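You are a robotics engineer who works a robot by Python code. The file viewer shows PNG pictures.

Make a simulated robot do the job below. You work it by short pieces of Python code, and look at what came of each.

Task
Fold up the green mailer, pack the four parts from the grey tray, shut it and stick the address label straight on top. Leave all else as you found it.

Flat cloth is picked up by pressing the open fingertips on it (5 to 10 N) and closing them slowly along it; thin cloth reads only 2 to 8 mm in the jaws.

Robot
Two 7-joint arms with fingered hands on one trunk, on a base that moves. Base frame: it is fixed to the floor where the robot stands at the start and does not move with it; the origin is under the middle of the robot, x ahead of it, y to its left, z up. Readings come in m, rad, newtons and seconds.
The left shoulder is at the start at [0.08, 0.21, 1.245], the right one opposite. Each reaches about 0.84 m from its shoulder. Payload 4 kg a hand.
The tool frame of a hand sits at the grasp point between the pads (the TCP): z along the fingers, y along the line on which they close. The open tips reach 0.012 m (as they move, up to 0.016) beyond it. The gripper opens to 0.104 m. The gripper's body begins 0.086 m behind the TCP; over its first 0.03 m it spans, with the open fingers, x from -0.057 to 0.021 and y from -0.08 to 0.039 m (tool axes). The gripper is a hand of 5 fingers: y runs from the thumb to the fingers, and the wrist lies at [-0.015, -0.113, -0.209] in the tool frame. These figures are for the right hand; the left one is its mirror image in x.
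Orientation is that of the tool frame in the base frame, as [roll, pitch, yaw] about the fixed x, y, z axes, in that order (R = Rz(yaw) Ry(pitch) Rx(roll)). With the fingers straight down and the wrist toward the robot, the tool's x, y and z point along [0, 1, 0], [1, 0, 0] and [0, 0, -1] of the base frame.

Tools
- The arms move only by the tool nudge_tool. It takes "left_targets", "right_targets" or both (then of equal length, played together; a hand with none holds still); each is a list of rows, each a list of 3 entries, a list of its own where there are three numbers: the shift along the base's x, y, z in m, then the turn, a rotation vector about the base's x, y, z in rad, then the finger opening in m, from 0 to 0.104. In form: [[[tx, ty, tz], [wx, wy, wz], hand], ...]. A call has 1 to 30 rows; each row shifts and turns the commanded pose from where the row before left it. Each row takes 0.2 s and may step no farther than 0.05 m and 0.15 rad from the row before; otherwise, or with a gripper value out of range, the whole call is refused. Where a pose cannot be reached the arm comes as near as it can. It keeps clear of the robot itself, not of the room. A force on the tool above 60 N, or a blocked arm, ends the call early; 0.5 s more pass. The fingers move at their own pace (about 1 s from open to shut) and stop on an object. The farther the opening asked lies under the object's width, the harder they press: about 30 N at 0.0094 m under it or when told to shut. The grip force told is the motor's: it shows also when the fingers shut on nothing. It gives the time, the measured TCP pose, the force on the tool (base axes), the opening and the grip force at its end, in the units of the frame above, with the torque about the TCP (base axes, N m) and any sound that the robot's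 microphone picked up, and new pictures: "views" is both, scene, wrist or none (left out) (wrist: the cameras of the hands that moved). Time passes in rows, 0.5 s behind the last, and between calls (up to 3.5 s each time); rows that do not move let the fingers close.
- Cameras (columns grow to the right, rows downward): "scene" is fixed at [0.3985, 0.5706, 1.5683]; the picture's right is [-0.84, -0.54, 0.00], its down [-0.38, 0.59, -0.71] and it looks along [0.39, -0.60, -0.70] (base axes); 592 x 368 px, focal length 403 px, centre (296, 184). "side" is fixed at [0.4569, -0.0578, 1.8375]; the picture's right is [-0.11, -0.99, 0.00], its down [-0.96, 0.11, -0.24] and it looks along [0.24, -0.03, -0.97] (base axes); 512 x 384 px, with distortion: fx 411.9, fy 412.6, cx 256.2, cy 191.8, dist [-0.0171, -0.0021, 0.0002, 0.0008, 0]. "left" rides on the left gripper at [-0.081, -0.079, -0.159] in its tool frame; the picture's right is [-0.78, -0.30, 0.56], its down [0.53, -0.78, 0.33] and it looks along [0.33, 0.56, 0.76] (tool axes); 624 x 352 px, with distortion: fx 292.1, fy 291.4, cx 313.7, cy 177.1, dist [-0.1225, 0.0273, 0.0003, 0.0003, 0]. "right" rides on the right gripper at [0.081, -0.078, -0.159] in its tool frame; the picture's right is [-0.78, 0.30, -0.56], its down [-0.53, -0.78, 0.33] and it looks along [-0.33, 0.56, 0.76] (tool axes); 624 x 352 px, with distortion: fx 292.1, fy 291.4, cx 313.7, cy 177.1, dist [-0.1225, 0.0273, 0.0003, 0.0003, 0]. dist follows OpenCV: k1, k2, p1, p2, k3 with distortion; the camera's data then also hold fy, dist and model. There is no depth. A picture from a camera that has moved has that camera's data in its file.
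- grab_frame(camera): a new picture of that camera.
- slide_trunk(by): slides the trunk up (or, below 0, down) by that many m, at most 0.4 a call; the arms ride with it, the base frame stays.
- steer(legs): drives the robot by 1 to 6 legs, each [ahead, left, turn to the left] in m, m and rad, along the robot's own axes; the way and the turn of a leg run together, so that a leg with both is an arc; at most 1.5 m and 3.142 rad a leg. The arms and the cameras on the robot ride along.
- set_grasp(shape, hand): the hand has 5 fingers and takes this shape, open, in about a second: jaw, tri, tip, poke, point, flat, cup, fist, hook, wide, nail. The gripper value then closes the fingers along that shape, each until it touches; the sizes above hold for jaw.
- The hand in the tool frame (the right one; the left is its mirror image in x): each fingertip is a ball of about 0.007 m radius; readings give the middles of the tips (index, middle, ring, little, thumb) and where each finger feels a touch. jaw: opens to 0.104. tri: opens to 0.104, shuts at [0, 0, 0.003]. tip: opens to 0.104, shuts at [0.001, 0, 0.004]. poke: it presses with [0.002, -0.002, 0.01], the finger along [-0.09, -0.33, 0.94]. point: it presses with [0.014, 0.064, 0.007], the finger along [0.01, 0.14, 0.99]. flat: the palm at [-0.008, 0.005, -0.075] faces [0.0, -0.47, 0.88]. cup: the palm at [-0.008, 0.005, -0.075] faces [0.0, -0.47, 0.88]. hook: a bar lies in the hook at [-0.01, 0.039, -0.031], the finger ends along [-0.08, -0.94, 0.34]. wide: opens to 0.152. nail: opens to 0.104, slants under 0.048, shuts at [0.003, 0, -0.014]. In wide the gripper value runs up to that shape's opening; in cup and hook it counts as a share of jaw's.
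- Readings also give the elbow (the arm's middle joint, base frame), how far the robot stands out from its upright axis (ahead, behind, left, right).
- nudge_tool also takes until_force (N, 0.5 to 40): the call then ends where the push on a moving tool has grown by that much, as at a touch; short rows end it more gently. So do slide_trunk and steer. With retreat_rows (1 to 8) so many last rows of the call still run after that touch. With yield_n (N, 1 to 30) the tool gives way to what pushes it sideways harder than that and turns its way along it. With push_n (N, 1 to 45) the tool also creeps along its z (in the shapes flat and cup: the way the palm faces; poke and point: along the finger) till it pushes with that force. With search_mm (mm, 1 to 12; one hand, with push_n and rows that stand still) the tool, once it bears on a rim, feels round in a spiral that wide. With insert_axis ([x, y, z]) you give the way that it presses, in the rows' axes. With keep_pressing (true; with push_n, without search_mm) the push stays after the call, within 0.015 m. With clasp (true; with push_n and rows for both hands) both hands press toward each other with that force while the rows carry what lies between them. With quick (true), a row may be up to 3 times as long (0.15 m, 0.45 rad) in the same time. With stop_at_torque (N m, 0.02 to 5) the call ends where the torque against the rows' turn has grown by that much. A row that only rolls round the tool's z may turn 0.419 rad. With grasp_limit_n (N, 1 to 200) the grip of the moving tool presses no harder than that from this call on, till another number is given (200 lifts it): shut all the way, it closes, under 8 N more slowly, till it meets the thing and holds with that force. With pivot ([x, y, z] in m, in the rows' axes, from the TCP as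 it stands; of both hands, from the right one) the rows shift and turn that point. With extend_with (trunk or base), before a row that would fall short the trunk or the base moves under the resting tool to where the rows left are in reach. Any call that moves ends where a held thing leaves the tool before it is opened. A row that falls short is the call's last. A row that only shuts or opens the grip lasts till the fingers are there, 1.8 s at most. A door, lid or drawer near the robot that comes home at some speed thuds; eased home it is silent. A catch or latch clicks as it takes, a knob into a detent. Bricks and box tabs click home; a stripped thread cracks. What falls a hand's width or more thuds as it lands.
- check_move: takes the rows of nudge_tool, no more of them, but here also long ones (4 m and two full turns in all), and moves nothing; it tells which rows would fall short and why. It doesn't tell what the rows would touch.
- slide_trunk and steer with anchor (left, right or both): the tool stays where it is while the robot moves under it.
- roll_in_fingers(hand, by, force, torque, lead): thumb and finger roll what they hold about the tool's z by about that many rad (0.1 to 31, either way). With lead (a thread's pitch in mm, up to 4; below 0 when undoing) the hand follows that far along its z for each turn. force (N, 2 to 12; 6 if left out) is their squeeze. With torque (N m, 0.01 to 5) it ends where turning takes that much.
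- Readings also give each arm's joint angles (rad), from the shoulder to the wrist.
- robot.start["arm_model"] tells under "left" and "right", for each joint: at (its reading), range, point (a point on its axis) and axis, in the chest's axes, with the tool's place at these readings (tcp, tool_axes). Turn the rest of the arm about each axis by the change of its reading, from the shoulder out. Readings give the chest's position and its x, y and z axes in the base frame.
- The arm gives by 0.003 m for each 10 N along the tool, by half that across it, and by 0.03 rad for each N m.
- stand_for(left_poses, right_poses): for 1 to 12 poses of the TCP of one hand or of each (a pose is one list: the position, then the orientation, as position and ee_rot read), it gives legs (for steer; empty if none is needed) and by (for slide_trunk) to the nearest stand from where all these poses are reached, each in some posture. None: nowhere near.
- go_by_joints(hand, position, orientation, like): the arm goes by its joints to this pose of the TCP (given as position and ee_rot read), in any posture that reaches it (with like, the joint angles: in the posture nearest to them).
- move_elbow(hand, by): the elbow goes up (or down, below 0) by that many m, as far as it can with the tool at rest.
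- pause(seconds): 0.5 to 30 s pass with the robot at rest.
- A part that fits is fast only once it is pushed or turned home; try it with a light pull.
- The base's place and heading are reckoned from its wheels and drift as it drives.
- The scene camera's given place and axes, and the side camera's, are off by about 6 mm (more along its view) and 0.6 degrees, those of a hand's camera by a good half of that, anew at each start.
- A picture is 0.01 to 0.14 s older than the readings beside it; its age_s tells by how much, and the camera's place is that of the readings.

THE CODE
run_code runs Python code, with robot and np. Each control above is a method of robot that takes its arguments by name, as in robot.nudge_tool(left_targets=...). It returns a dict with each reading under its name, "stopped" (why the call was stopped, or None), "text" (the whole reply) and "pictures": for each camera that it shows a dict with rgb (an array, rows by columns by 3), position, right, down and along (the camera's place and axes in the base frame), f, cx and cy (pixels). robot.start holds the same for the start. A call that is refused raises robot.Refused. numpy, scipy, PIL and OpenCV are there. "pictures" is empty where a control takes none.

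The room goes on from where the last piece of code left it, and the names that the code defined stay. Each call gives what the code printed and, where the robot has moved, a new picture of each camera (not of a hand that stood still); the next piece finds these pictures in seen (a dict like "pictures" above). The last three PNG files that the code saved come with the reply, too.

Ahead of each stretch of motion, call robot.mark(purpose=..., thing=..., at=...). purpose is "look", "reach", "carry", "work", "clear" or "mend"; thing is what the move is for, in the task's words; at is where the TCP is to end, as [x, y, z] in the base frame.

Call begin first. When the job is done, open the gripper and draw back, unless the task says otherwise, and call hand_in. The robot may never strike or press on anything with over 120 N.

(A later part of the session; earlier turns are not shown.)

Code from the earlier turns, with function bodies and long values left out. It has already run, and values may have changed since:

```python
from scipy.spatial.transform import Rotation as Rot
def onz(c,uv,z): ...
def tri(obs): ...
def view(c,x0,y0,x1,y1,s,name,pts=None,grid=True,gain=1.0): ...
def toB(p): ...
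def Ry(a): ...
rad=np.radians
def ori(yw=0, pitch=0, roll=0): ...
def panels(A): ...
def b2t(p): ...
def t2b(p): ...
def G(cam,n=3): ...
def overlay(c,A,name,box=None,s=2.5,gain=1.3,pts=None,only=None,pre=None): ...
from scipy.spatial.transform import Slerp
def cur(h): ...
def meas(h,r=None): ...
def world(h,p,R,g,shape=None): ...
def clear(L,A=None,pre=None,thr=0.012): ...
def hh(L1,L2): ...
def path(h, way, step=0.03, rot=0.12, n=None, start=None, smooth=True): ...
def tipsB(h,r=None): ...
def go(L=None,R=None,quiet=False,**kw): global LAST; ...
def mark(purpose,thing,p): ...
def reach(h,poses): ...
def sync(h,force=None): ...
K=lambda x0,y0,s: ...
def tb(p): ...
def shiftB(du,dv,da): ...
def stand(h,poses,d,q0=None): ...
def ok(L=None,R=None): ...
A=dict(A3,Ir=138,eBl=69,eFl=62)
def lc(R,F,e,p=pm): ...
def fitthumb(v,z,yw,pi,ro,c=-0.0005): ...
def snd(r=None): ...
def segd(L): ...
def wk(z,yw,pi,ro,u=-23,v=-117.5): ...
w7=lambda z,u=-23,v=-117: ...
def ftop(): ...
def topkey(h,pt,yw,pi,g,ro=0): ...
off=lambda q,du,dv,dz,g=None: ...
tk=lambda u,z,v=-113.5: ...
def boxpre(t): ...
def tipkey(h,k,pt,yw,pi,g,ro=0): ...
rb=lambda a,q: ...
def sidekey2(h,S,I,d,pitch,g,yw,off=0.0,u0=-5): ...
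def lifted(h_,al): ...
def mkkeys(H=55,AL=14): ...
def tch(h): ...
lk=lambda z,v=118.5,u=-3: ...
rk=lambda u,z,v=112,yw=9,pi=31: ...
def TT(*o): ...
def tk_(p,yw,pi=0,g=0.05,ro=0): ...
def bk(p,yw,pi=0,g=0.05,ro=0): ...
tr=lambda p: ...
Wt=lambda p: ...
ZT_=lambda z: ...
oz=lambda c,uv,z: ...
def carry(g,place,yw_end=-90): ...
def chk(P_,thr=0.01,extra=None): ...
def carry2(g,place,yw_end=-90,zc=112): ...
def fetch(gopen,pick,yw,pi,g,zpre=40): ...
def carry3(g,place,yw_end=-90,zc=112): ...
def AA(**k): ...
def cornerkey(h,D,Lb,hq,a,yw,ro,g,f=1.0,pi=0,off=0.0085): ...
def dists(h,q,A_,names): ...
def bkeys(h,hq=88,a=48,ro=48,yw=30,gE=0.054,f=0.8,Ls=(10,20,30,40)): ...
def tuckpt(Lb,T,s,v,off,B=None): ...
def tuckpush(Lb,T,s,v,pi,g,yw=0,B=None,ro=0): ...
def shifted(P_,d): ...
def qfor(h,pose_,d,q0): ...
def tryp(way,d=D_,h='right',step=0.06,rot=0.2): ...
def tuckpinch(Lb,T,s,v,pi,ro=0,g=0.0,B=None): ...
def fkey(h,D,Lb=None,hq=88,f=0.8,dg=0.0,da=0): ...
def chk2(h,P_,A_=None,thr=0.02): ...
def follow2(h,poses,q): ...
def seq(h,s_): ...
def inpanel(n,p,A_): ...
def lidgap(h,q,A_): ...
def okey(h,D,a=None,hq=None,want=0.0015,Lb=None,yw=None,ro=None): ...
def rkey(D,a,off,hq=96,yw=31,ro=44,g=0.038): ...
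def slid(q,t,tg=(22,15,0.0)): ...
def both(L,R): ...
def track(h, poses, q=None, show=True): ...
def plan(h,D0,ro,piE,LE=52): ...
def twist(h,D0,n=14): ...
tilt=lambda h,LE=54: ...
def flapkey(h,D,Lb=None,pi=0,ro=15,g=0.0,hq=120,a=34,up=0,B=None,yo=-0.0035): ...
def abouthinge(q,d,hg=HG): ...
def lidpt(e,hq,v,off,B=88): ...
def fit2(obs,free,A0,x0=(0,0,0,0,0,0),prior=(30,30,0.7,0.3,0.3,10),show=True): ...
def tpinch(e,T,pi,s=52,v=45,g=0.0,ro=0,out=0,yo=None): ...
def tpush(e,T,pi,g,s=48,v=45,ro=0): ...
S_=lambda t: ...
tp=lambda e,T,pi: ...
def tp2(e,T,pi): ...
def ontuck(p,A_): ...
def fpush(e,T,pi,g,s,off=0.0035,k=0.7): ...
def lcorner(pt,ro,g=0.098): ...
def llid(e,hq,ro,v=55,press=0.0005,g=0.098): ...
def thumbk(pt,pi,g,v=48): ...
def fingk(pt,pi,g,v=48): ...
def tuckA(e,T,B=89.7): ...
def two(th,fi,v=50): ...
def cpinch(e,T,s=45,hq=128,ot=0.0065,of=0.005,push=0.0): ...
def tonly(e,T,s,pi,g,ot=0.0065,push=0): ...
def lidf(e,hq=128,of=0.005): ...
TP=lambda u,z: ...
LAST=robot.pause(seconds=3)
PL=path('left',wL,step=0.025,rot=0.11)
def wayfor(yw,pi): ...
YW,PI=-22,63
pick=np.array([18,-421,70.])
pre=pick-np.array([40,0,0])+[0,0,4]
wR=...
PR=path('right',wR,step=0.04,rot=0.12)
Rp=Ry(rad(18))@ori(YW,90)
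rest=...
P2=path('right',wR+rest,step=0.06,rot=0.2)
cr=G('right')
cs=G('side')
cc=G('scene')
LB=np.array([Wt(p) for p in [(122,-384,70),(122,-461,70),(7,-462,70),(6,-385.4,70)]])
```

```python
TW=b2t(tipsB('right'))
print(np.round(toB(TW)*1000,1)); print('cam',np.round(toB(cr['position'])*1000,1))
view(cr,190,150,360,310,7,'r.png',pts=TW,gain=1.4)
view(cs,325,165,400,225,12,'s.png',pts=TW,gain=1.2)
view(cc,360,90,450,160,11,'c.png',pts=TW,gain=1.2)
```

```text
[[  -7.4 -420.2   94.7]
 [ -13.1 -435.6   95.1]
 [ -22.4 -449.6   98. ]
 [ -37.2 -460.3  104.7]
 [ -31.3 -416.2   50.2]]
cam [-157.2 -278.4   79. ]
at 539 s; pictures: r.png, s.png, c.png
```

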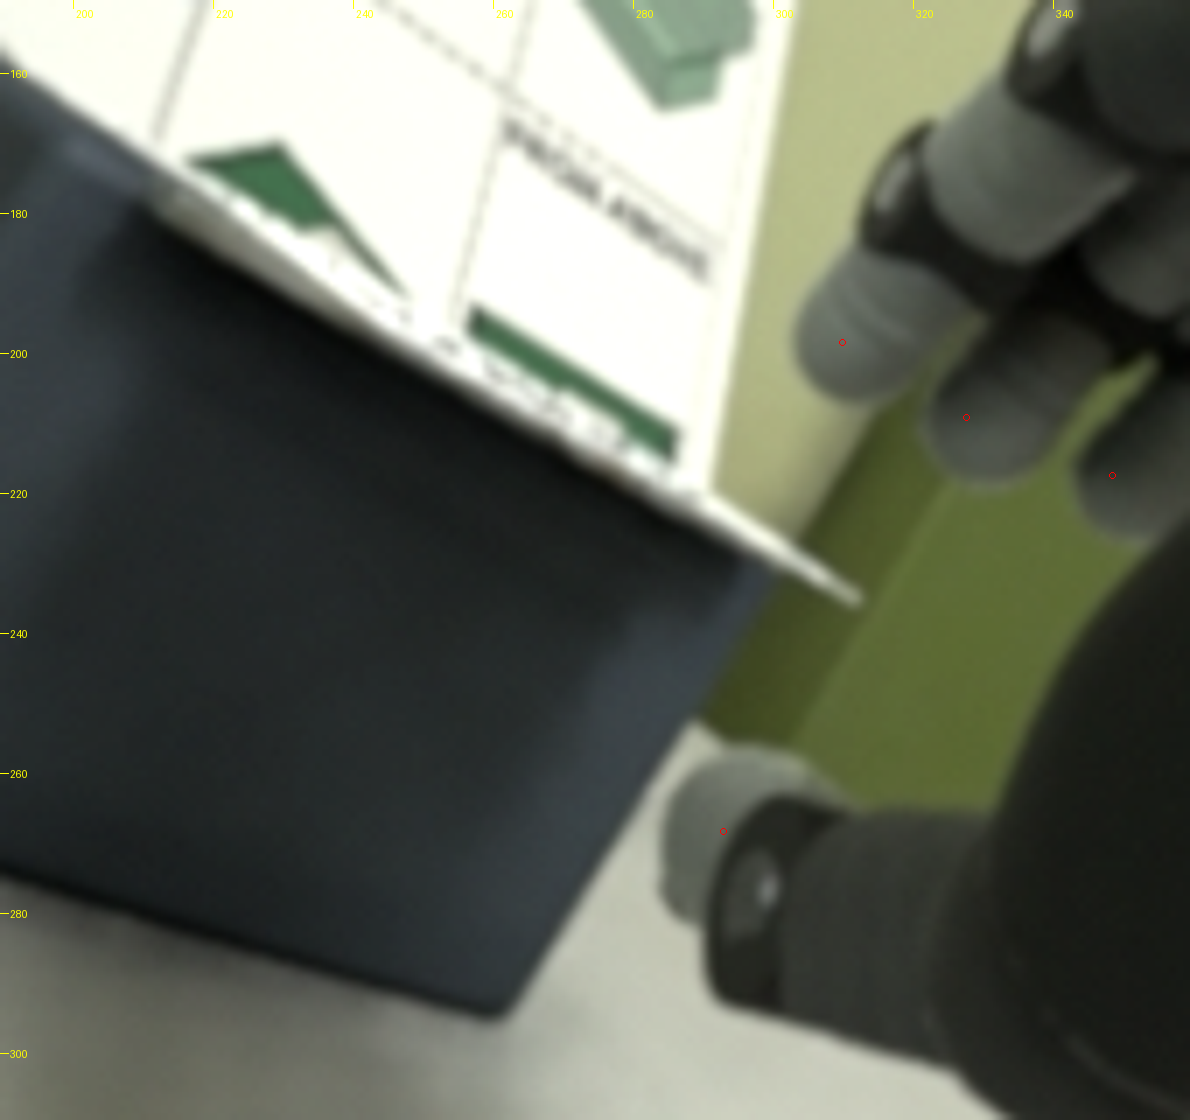

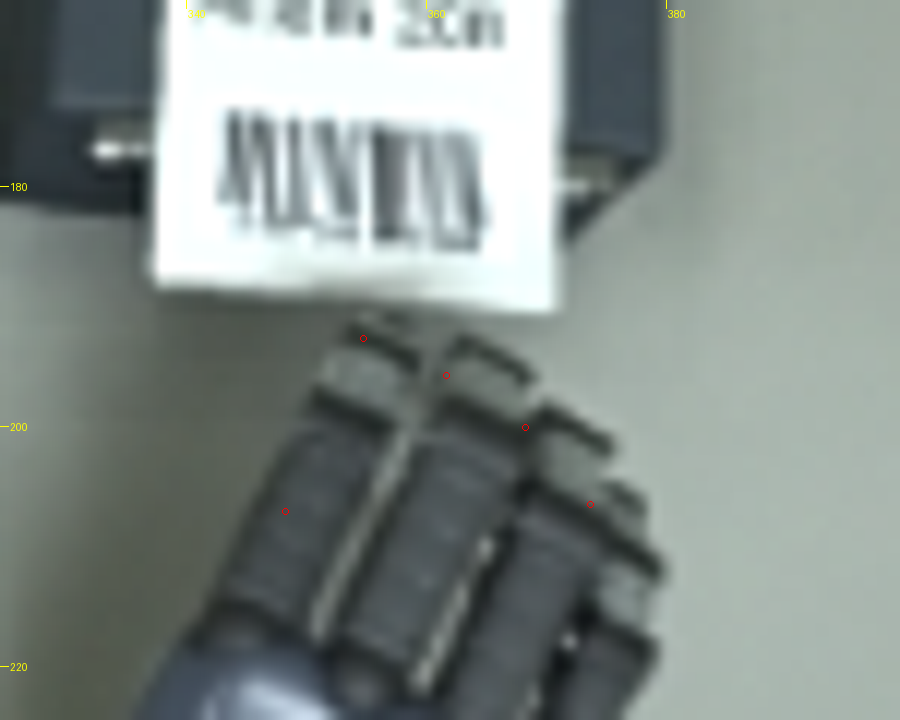

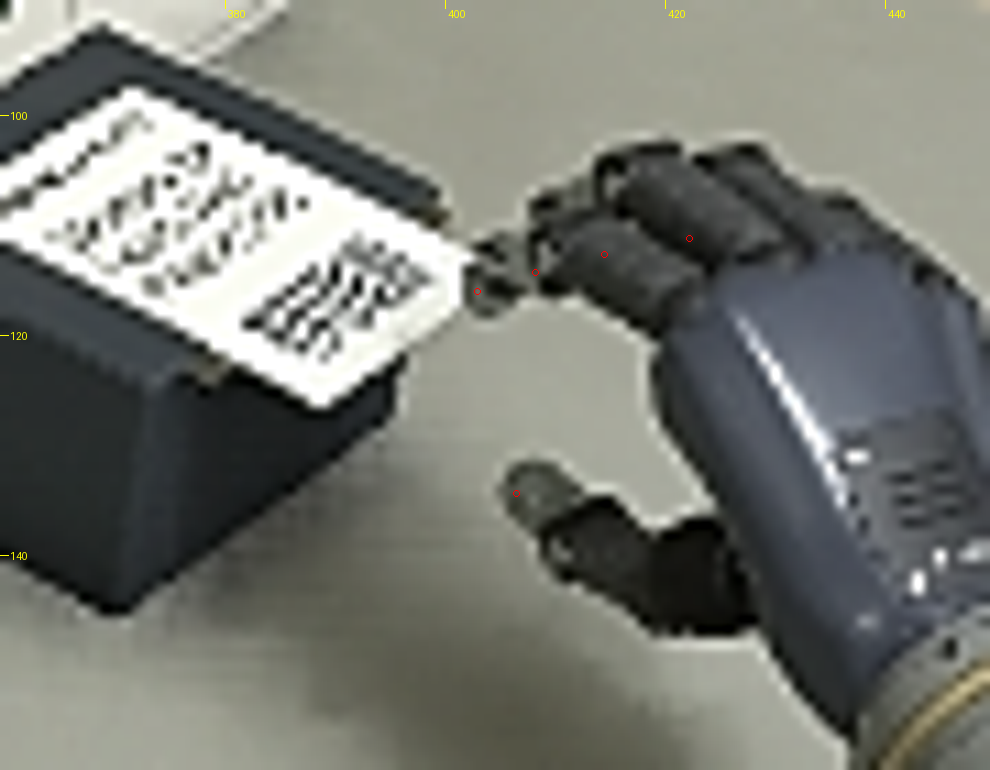

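```python
ks=K(325,165,12); kc=K(360,90,11); kr=K(190,150,7)
print('index',TT((cs,ks(386,340)),(cc,kc(490,288))))
print('NL',TT((cs,ks(154,285)),(cc,kc(320,408))))
print('NR side z72',oz(cs,ks(558,310),72))
# hand-camera ray through the near right corner
for z in(68,70,72,74,75): print(z,oz(cr,kr(860,600),z))
print('NR',TT((cs,ks(558,310)),(cr,kr(860,600))))
print('printer foot R',oz(cr,kr(502,1020),0),'L',oz(cr,np.array([283/2,517/2]),0))
print('bar L end',TT((cs,ks(92,152)),(cr,kr(155,203))),TT((cs,ks(92,152)),(cc,kc(203,374))))
```

```text
index (array([  -7.5, -424.8,   93.6]), [0.3, 0.2])
NL (array([   6.5, -384.9,   71.5]), [0.4, 0.3])
NR side z72 [   7.6 -461.9   72. ]
68 [ 120.9 -582.3   68. ]
70 [  70.4 -527.1   70. ]
72 [  19.9 -471.9   72. ]
74 [ -30.6 -416.8   74. ]
75 [ -55.8 -389.2   75. ]
NR (array([   8.4, -461. ,   72.4]), [0.5, 1.4])
printer foot R [  38.5 -474.6    0. ] L [  38.6 -359.3    0. ]
bar L end (array([  32. , -370.5,   70.7]), [0.9, 2.9]) (array([  30.8, -371. ,   75.7]), [0.5, 0.5])
at 539 s; pictures: none, as the robot has not moved
```

```python
pick=np.array([18.5,-418,73.5])
sync('right',[0,0,0])
P_=path('right',[tk_(pick+[-10,0,0],YW,PI,0.032),tk_(pick,YW,PI,0.026)],n=4)
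P_+=[tk_(pick,YW,PI,0.0)]
ok(R=P_)
mark('reach','address label',tb(pick))
go(None,P_,grasp_limit_n=10,views='none'); print(tch('right') if 'tch' in globals() else '')
cr=G('right'); cs=G('side'); cc=G('scene')
view(cr,150,100,450,320,4,'r.png',gain=1.3)
view(cs,310,120,410,230,8,'s.png',gain=1.0)
view(cc,330,80,450,170,8,'c.png',gain=1.0)
print({k:v for k,v in LAST.items() if 'right' in k and('touch' in k or 'tips' in k or 'torque' in k)})
```

```text
t 542.1 stopped None {'right_touch': [[0.0066, 0.0009, 0.0064], [-0.0106, 0.0024, 0.0059], [-0.0284, 0.0013, 0.0022], None, [-0.001, -0.0037, -0.0036]]}
  left p [ 43.  104.5 141.9] err [ 1.  -0.5  1.9] 0.2deg F [ 0.7  0.3 -1.2] gap 0.0509 grip 0.1 elbow z 0.52
  right p [   1.8 -438.9   74.5] err [ 0.4 -1.1  1.5] 0.2deg F [ 0.5 -0.4  0.9] gap 0.0002 grip 10.5 elbow z 0.29
[array([  10.1, -435.2,   72.4]), array([   3.5, -451.2,   73.9]), array([  -7. , -466. ,   74.5]), None, array([  -3. , -437.9,   72.8])]
{'right_torque': [-0.1, -0.04, 0.0], 'right_fingertips': [[0.006, 0.0065, 0.0035], [-0.0114, 0.0066, 0.0037], [-0.0276, 0.0049, -0.0004], [-0.0415, 0.0045, -0.0118], [0.0, -0.0084, 0.003]], 'right_touch': [[0.0066, 0.0009, 0.0064], [-0.0106, 0.0024, 0.0059], [-0.0284, 0.0013, 0.0022], None, [-0.001, -0.0037, -0.0036]]}
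at 542 s; pictures: scene, right, side, r.png, s.png, c.png
```

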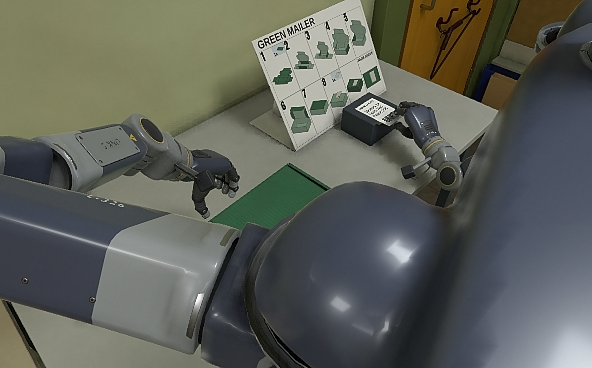

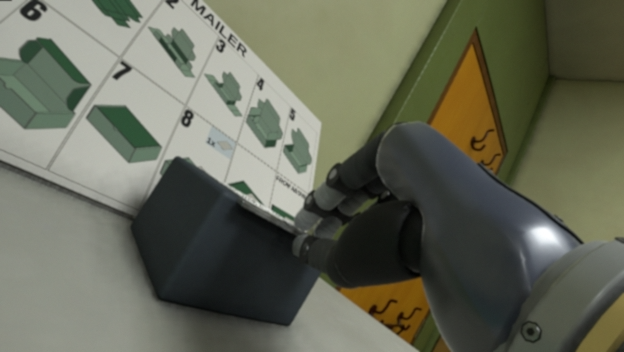

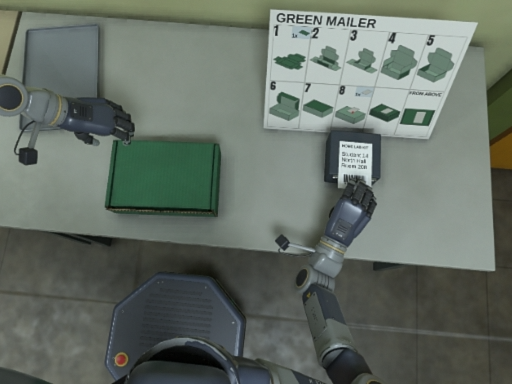

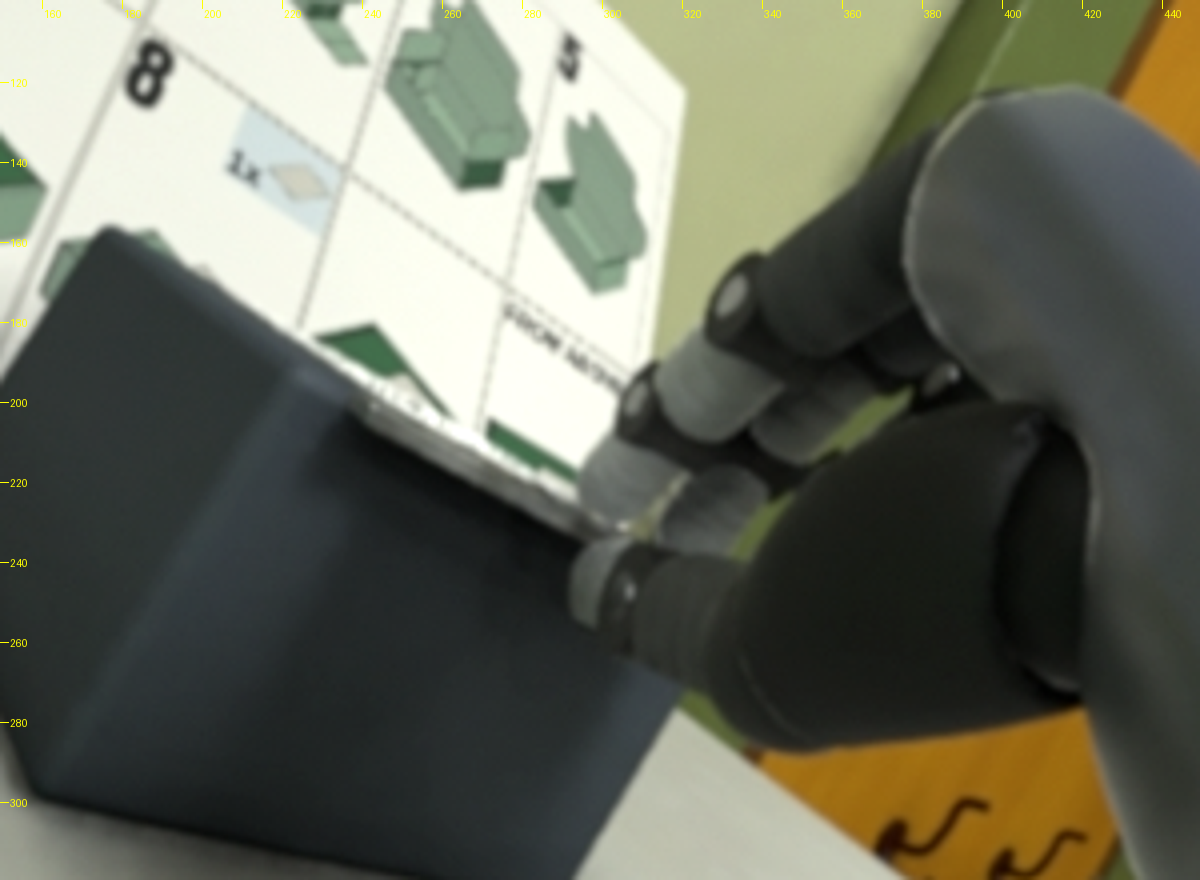

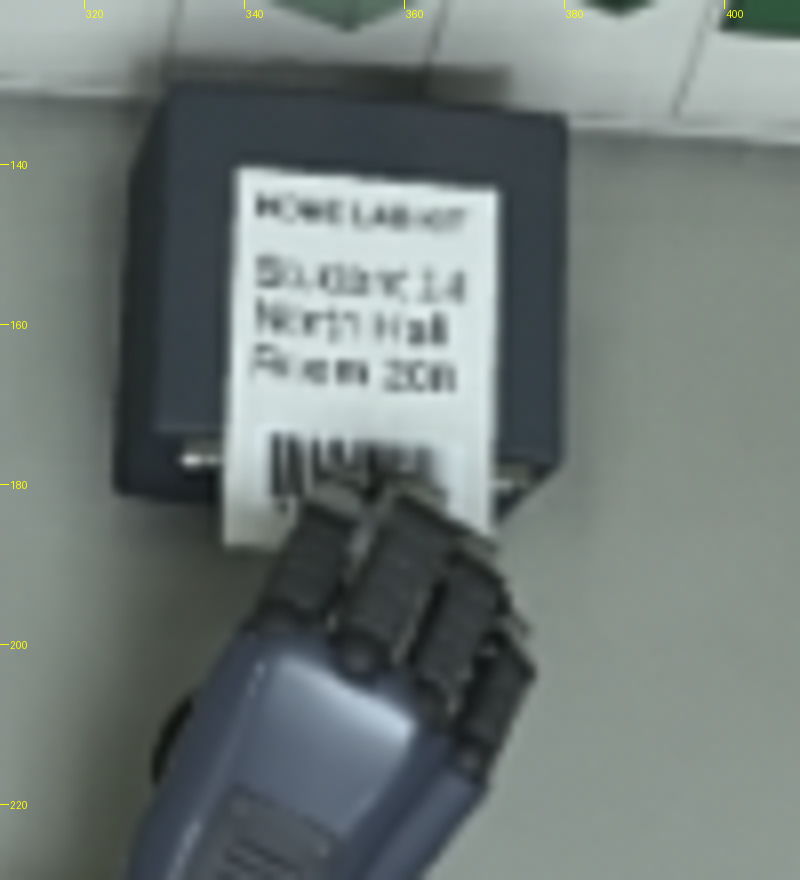

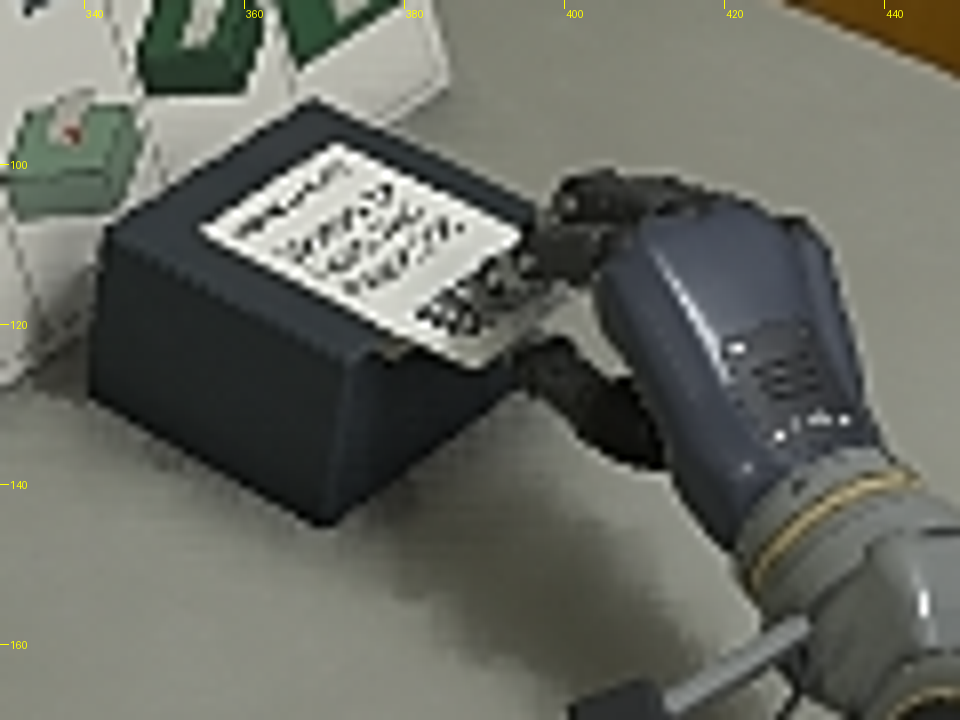

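```python
P_=path('right',[tk_(pick+[-6,0,12],YW,PI,0.0),tk_(pick+[-24,4,50],YW,PI+2,0.0)],n=6)
ok(R=P_)
mark('work','address label',P_[-1][0])
go(None,P_,until_force=7,views='none'); print(tch('right'))
cr=G('right'); cs=G('side'); cc=G('scene')
view(cr,50,60,450,340,3,'r.png',gain=1.3)
view(cs,300,110,420,240,7,'s.png',gain=1.0)
view(cc,330,70,460,170,8,'c.png',gain=1.0)
print({k:v for k,v in LAST.items() if 'right' in k and('touch' in k or 'tips' in k or 'torque' in k)})
```

```text
t 544.7 stopped None {'right_touch': [[0.0049, -0.0001, 0.0032], [-0.0114, 0.0011, 0.0033], None, None, [-0.0005, 0.0006, 0.0026]]}
  left p [ 42.8 104.6 141.9] err [ 0.8 -0.4  1.9] 0.2deg F [ 0.2  0.4 -0.3] gap 0.0509 grip 0.0 elbow z 0.51
  right p [ -22.1 -432.4  123.7] err [0.4 1.  0.7] 0.4deg F [ 0.6 -0.2  0.3] gap 0.0002 grip 9.9 elbow z 0.29
[array([ -17.5, -429. ,  122.2]), array([ -23.4, -444.2,  123.2]), None, None, array([ -19.9, -433.9,  123.1])]
{'right_torque': [-0.01, 0.0, 0.03], 'right_fingertips': [[0.0046, 0.0054, 0.0046], [-0.0114, 0.0056, 0.0027], [-0.0266, 0.0028, -0.0005], [-0.0413, 0.0025, -0.0117], [-0.0002, -0.005, 0.0021]], 'right_touch': [[0.0049, -0.0001, 0.0032], [-0.0114, 0.0011, 0.0033], None, None, [-0.0005, 0.0006, 0.0026]]}
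at 545 s; pictures: scene, right, side, r.png, s.png, c.png
```

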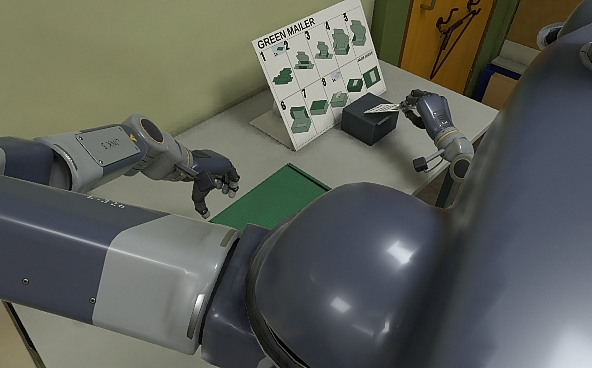

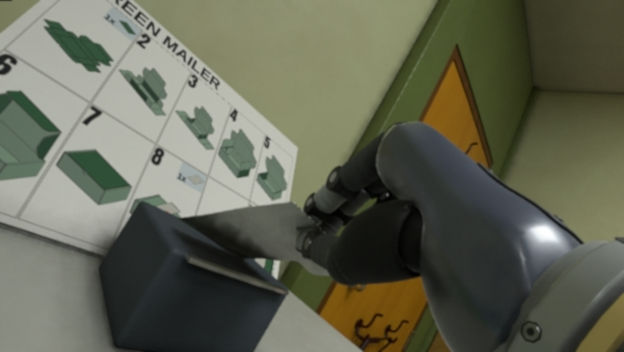

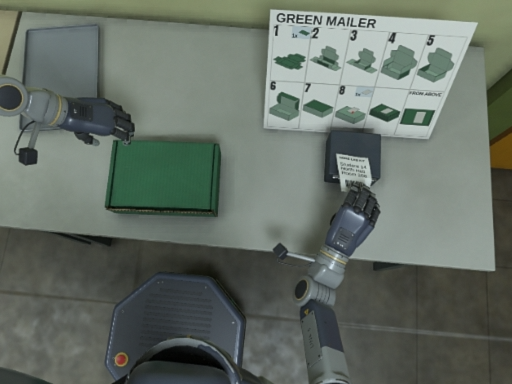

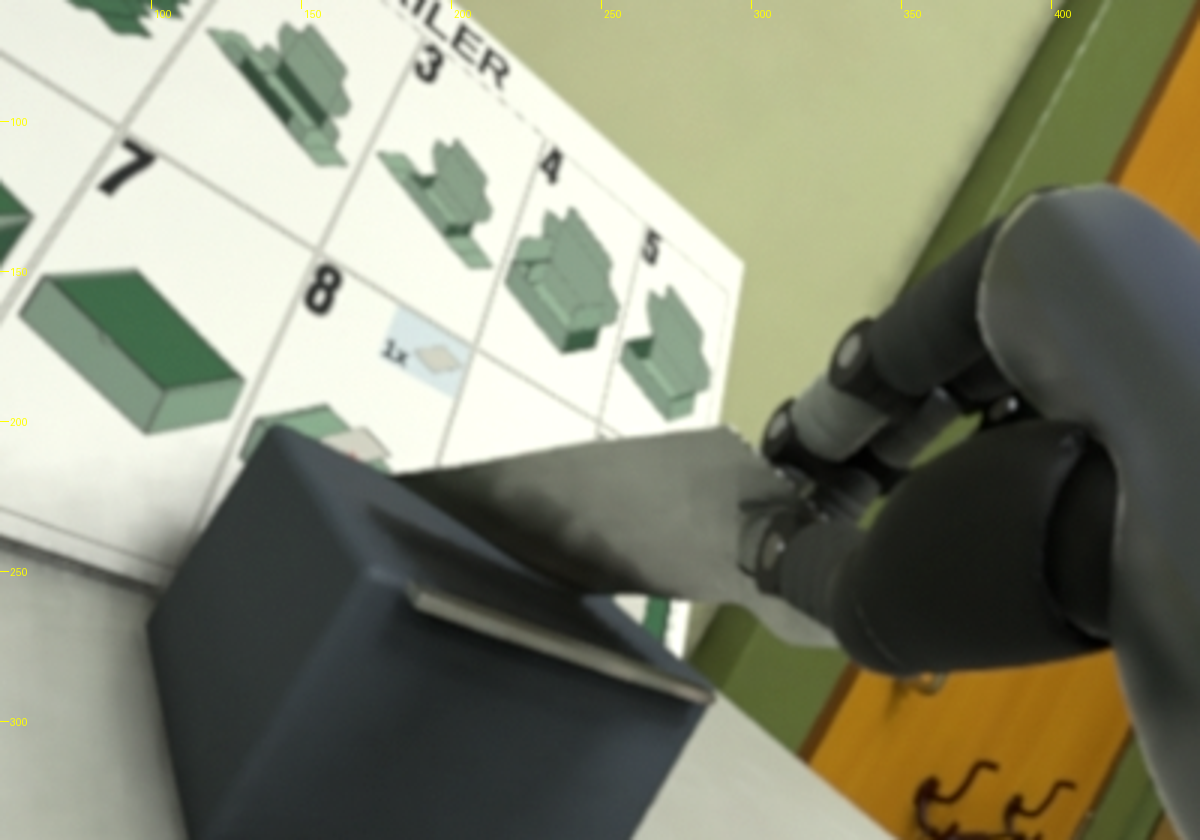

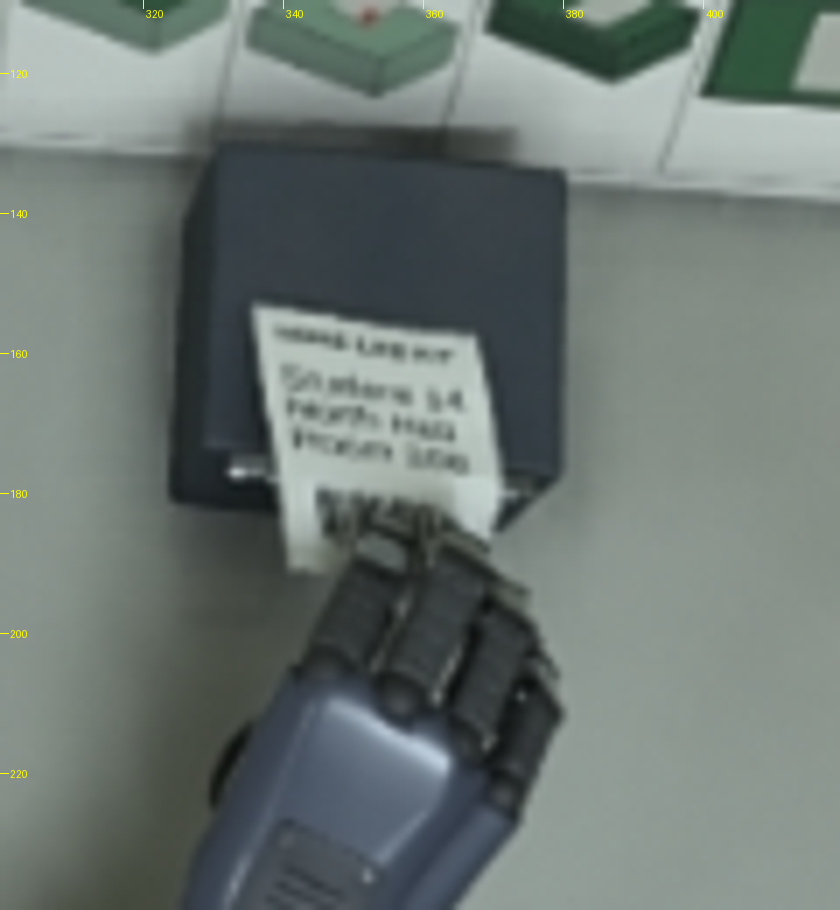

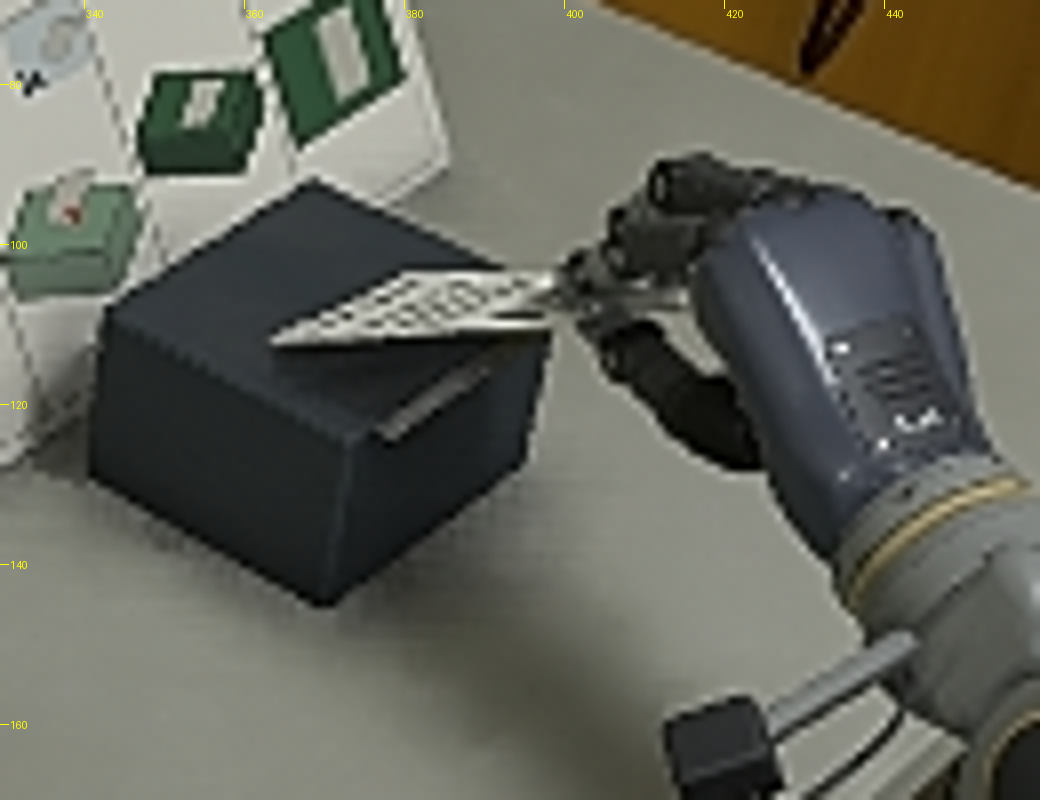

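```python
cl=G('left'); cs=G('side',5)
overlay(cs,A,'s.png',box=(95,125,235,230),s=8,gain=1.8,only=['L'])
overlay(cl,A,'l.png',box=(280,0,580,300),s=4,gain=1.5,only=['L'])
view(cs,95,125,235,230,8,'s2.png',gain=2.2)
print(np.round(panels(A)['L']*1000,1))
```

```text
[[  79.5 -111.    72. ]
 [ -74.4 -111.    66.1]
 [ -74.4  111.    66.1]
 [  79.5  111.    72. ]]
at 545 s; pictures: s.png, l.png, s2.png
```

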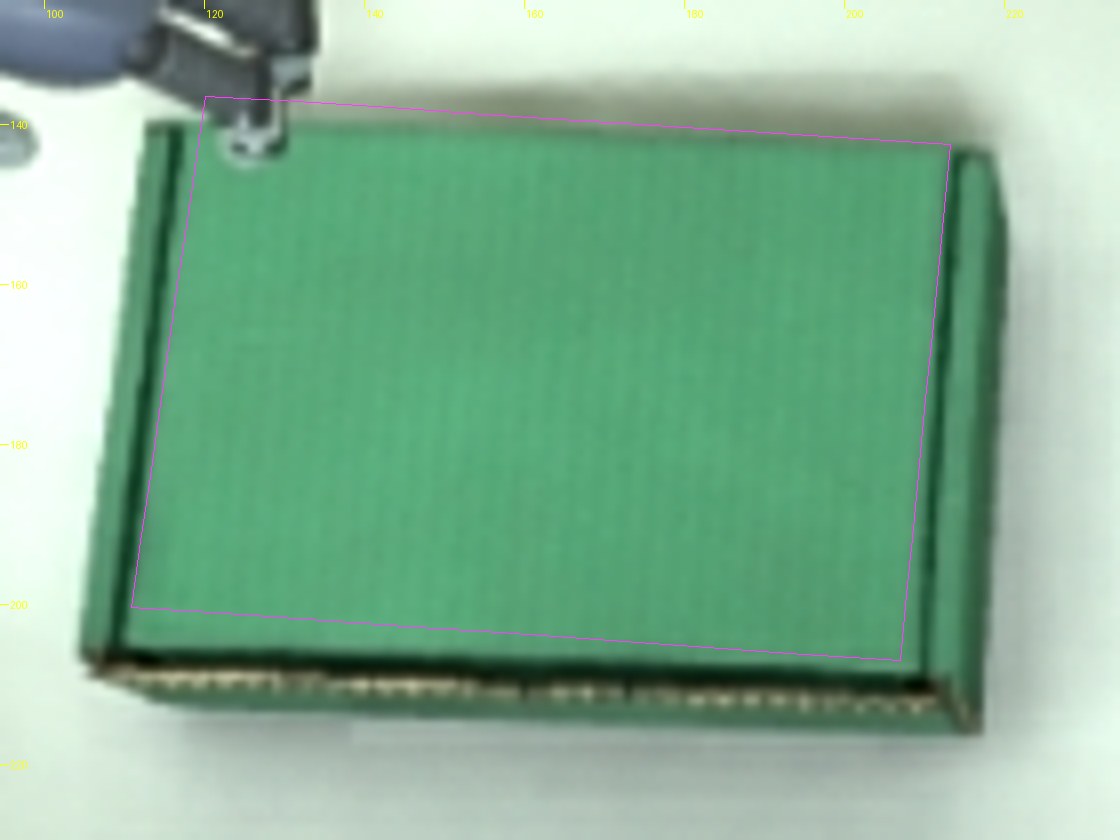

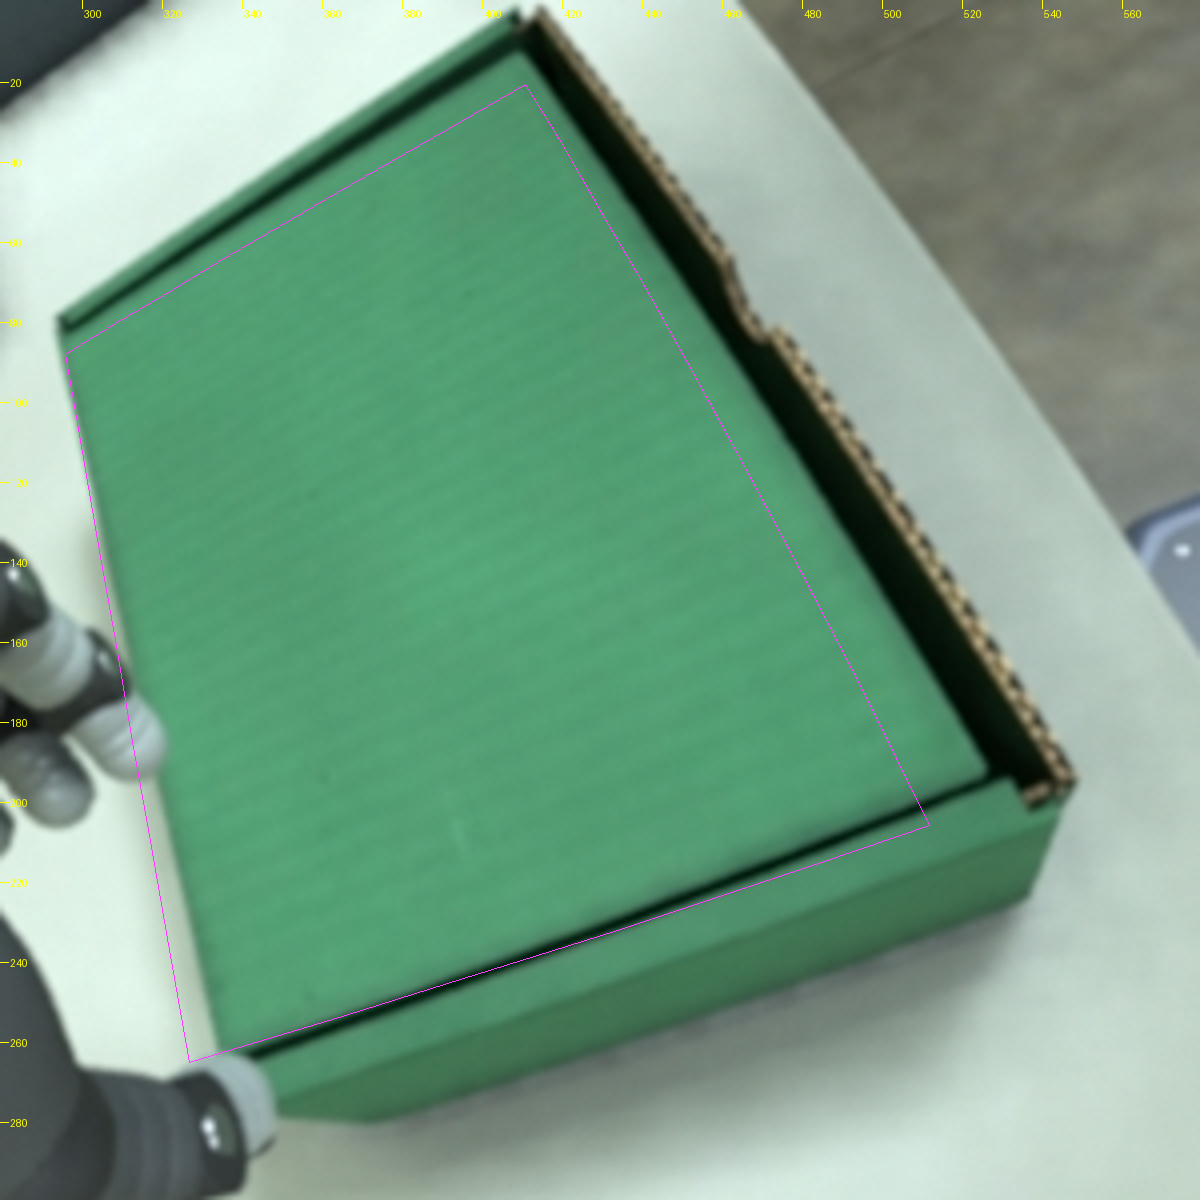

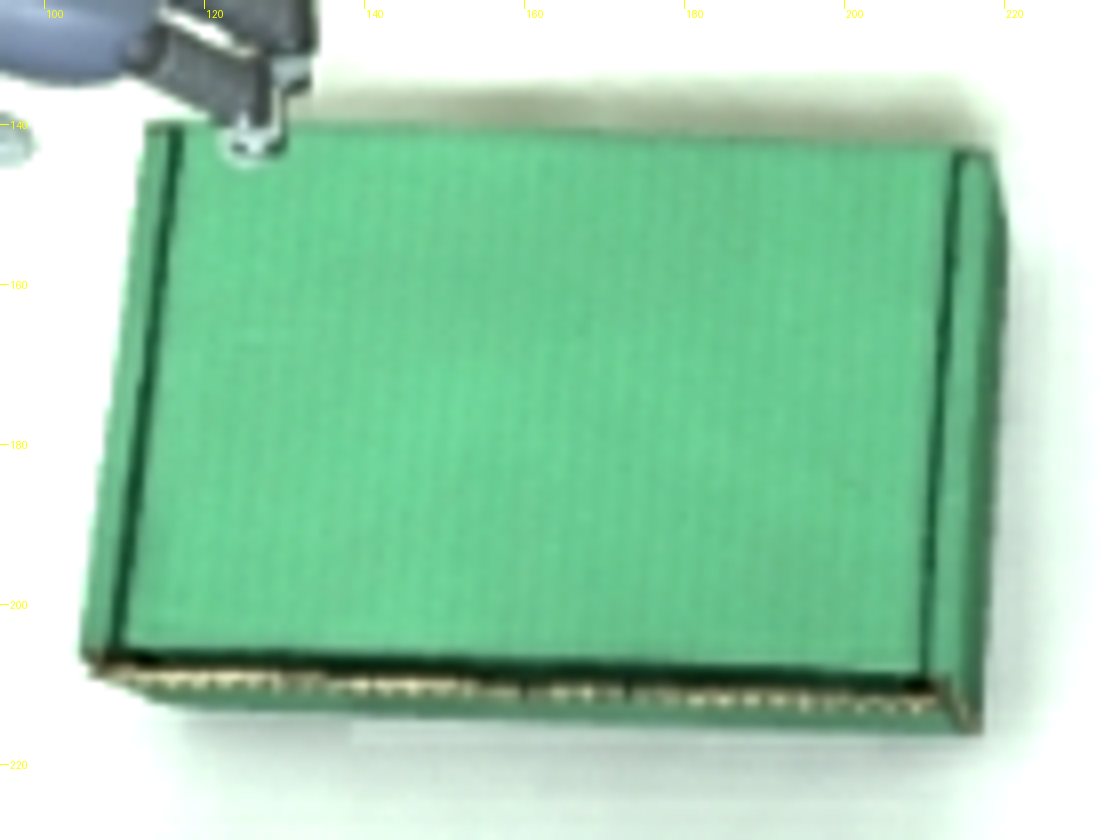

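```python
ks=K(95,125,8); kl=K(280,0,4)
C={'BL':((184,122),(221,1058)),'BR':((951,147),(63,337)),'FR':((920,676),(517,53)),'FL':((124,646),(988,772))}
for k,(a,b) in C.items():
    p,e=tri([(cs,ks(*a)),(cl,kl(*b))]); print(k,np.round(t2b(p)*1000,1),e,'side only',np.round(t2b(onz(cs,ks(*a),b2t(np.array([0,0,0.076 if k[0]=='B' else 0.072]))[2]))*1000,1))
# sub-pixel edges in the side picture
def edgefit(c,p0,p1,z0,z1,w=2.5,mode='dark',n=25,chan=None):
    g=c['rgb'].astype(float); g=g.mean(2) if chan is None else g@np.array(chan,float)
    from scipy.ndimage import map_coordinates
    p0=np.array(p0);p1=np.array(p1); d=(p1-p0)/np.linalg.norm(p1-p0); nn=np.array([-d[1],d[0]]); out=[]
    for t in np.linspace(0.08,0.92,n):
        s=np.linspace(-w,w,41); P_=p0+(p1-p0)*t+s[:,None]*nn; v=map_coordinates(g,[P_[:,1],P_[:,0]],order=3)
        wt=np.clip(np.percentile(v,60)-v,0,None) if mode=='dark' else np.clip(np.abs(np.gradient(v))-0.4*np.abs(np.gradient(v)).max(),0,None)
        q=p0+(p1-p0)*t+(wt@s/wt.sum())*nn
        out.append(t2b(onz(c,q,b2t(np.array([0,0,(z0+(z1-z0)*t)/1000]))[2]))*1000)
    out=np.array(out); m=out.mean(0); v=np.linalg.svd(out[:,:2]-m[:2])[2]; a=np.degrees(np.arctan2(v[0,1],v[0,0])); a=(a+45)%90-45
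    return np.round(m,1),round(a,2),round(float(np.std((out[:,:2]-m[:2])@v[1])),2)
print('left gap',edgefit(cs,ks(176,125),ks(116,650),76,73))
print('right gap',edgefit(cs,ks(957,150),ks(927,676),76,73))
print('back',edgefit(cs,ks(320,126),ks(951,147),76,76,mode='edge',chan=(1,-1,0)))
print('front',edgefit(cs,ks(124,646),ks(920,676),72,72,w=1.5,mode='edge'))
```

```text
BL [ 68.5 113.6  77.9] [0.1, 0.4] side only [ 69.5 114.5  76. ]
BR [  76.4 -112.1   77.3] [0.1, 0.3] side only [  77.2 -111.8   76. ]
FR [ -77.8 -117.9   70.8] [0.7, 1.5] side only [ -79.6 -117.7   72. ]
FL [-86.6 107.9  74. ] [0.4, 1.4] side only [-86.9 109.1  72. ]
left gap (array([-11.1, 113.5,  74.5]), np.float64(1.92), 0.18)
right gap (array([  -2.7, -115.9,   74.5]), np.float64(1.75), 0.17)
back (array([ 74.3, -19. ,  76. ]), np.float64(1.73), 0.24)
front (array([-82.6,  -4.6,  72. ]), np.float64(2.14), 0.3)
at 545 s; pictures: none, as the robot has not moved
```

```python
pc=cur('right'); 
shiftB(-7.4,-1.9,1.85)
ks=K(300,110,7); kc=K(330,70,8); kr=K(50,60,3)
cs=G('side',5); cc=G('scene',5); cr=G('right')
p,R=meas('right'); off=np.array([0,0.0046,0.001])
for k,o in {'FL':[(cs,ks(253,303)),(cc,kc(270,346))],'FR':[(cs,ks(475,335)),(cc,kc(402,271))],'NL':[(cs,ks(288,572)),(cr,kr(728,427))],'FLr':[(cs,ks(253,303)),(cr,kr(392,477))],'FRr':[(cs,ks(475,335)),(cr,kr(585,595))]}.items():
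    X,e=tri(o); print(k,np.round(toB(X)*1000,1),e,'tool',np.round(R.T@(t2b(X)+off-p)*1000,1))
print('tcp table',np.round(toB(b2t(p))*1000,1))
```

```text
box [ 0.7 17.7  0.5] 3.0
FL [  86.8 -376.3   79.9] [0.4, 0.3] tool [ 72.8 -10.5  81.2]
FR [  85.7 -450.9   74.1] [0.1, 0.1] tool [  3.3  -4.2 108.1]
NL [ -16.3 -380.2  134.5] [0.7, 2.8] tool [ 30.4  -0.1 -27.2]
FLr [  86.7 -375.    83.2] [0.2, 0.7] tool [74.  -7.7 79.3]
FRr [  85.6 -450.6   74.2] [0.2, 0.5] tool [  3.5  -4.2 107.9]
tcp table [  -5.1 -413.   124.2]
at 545 s; pictures: none, as the robot has not moved
```

```python
Rp=Ry(rad(16))@ori(-21.8,90)
pc,Rc0=cur('right')
sl_=Slerp([0,1],Rot.from_matrix([Rc0,Rp]))
hov=np.array([-.035,-.017,.124])
way=[(tb((-16,-385,150)),sl_(0.3).as_matrix(),0),(tb((-30,-250,155)),sl_(0.75).as_matrix(),0),(np.array([-.037,-.08,.145]),Rp,0),(hov,Rp,0)]
P_=path('right',way,step=0.032)
LT=np.array([[73,-9,80],[3.4,-4.2,108],[-39,4,1],[30.4,0,-27]])/1000
for q in P_: print(np.round(q[0]*1000),np.round((q[0]+LT[:2]@q[1].T)*1000).tolist(),{k:v for k,v in clear(world('right',*q),A,thr=0.02).items() if k!='base'},hh(world('right',*q),world('left',*cur('left'),0.05)))
ok(R=P_)
mark('carry','address label',hov)
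go(None,P_,views='none')
cr=G('right'); cs=G('side',5); cc=G('scene'); cl=G('left')
view(cs,95,115,235,240,8,'s.png',gain=1.1)
view(cl,280,0,580,300,4,'l.png',gain=1.1)
view(cr,50,60,450,352,3,'r.png',gain=1.3)
```

```text
[ -35. -407.  140.] [[59.0, -370.0, 99.0], [56.0, -445.0, 94.0]] {} cam-index 354
[ -39. -380.  149.] [[55.0, -343.0, 109.0], [53.0, -418.0, 106.0]] {} cam-index 336
[ -41. -350.  151.] [[54.0, -313.0, 112.0], [52.0, -388.0, 110.0]] {} cam-index 317
[ -42. -319.  153.] [[52.0, -282.0, 114.0], [51.0, -357.0, 113.0]] {} cam-index 298
[ -43. -289.  153.] [[51.0, -251.0, 115.0], [51.0, -326.0, 116.0]] {} cam-index 281
[ -44. -258.  154.] [[51.0, -221.0, 116.0], [51.0, -296.0, 117.0]] {} cam-index 265
[ -43. -228.  153.] [[51.0, -190.0, 115.0], [52.0, -265.0, 117.0]] {} cam-index 250
[ -42. -197.  151.] [[53.0, -159.0, 114.0], [53.0, -234.0, 116.0]] {} cam-index 236
[ -41. -167.  149.] [[54.0, -129.0, 112.0], [55.0, -204.0, 115.0]] {} index-index 213
[ -39. -136.  148.] [[56.0, -98.0, 111.0], [57.0, -173.0, 115.0]] {} index-index 185
[ -38. -106.  146.] [[57.0, -67.0, 109.0], [58.0, -143.0, 113.0]] {} index-index 159
[-37. -75. 142.] [[58.0, -37.0, 105.0], [60.0, -112.0, 110.0]] {} index-index 134
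[-36. -46. 134.] [[59.0, -8.0, 97.0], [61.0, -83.0, 102.0]] {} index-index 112
[-35. -17. 124.] [[60.0, 21.0, 87.0], [61.0, -54.0, 92.0]] {'F': 'thumb 15'} index-index 95
t 547.9 stopped None {'right_touch': [[0.0065, -0.0005, 0.0027], [-0.011, 0.0009, 0.0031], None, None, [0.0002, 0.0002, 0.0028]]}
  left p [ 53.8 108.4 140.8] err [1.  3.1 0.8] 0.2deg F [ 0.  -0.9 -0.3] gap 0.0509 grip 0.1 elbow z 0.51
  right p [-32.6 -15.5 125. ] err [2.4 1.5 1. ] 0.2deg F [-0.8  0.1  0.2] gap 0.0002 grip 9.8 elbow z 0.15
at 548 s; pictures: scene, right, side, s.png, l.png, r.png
```

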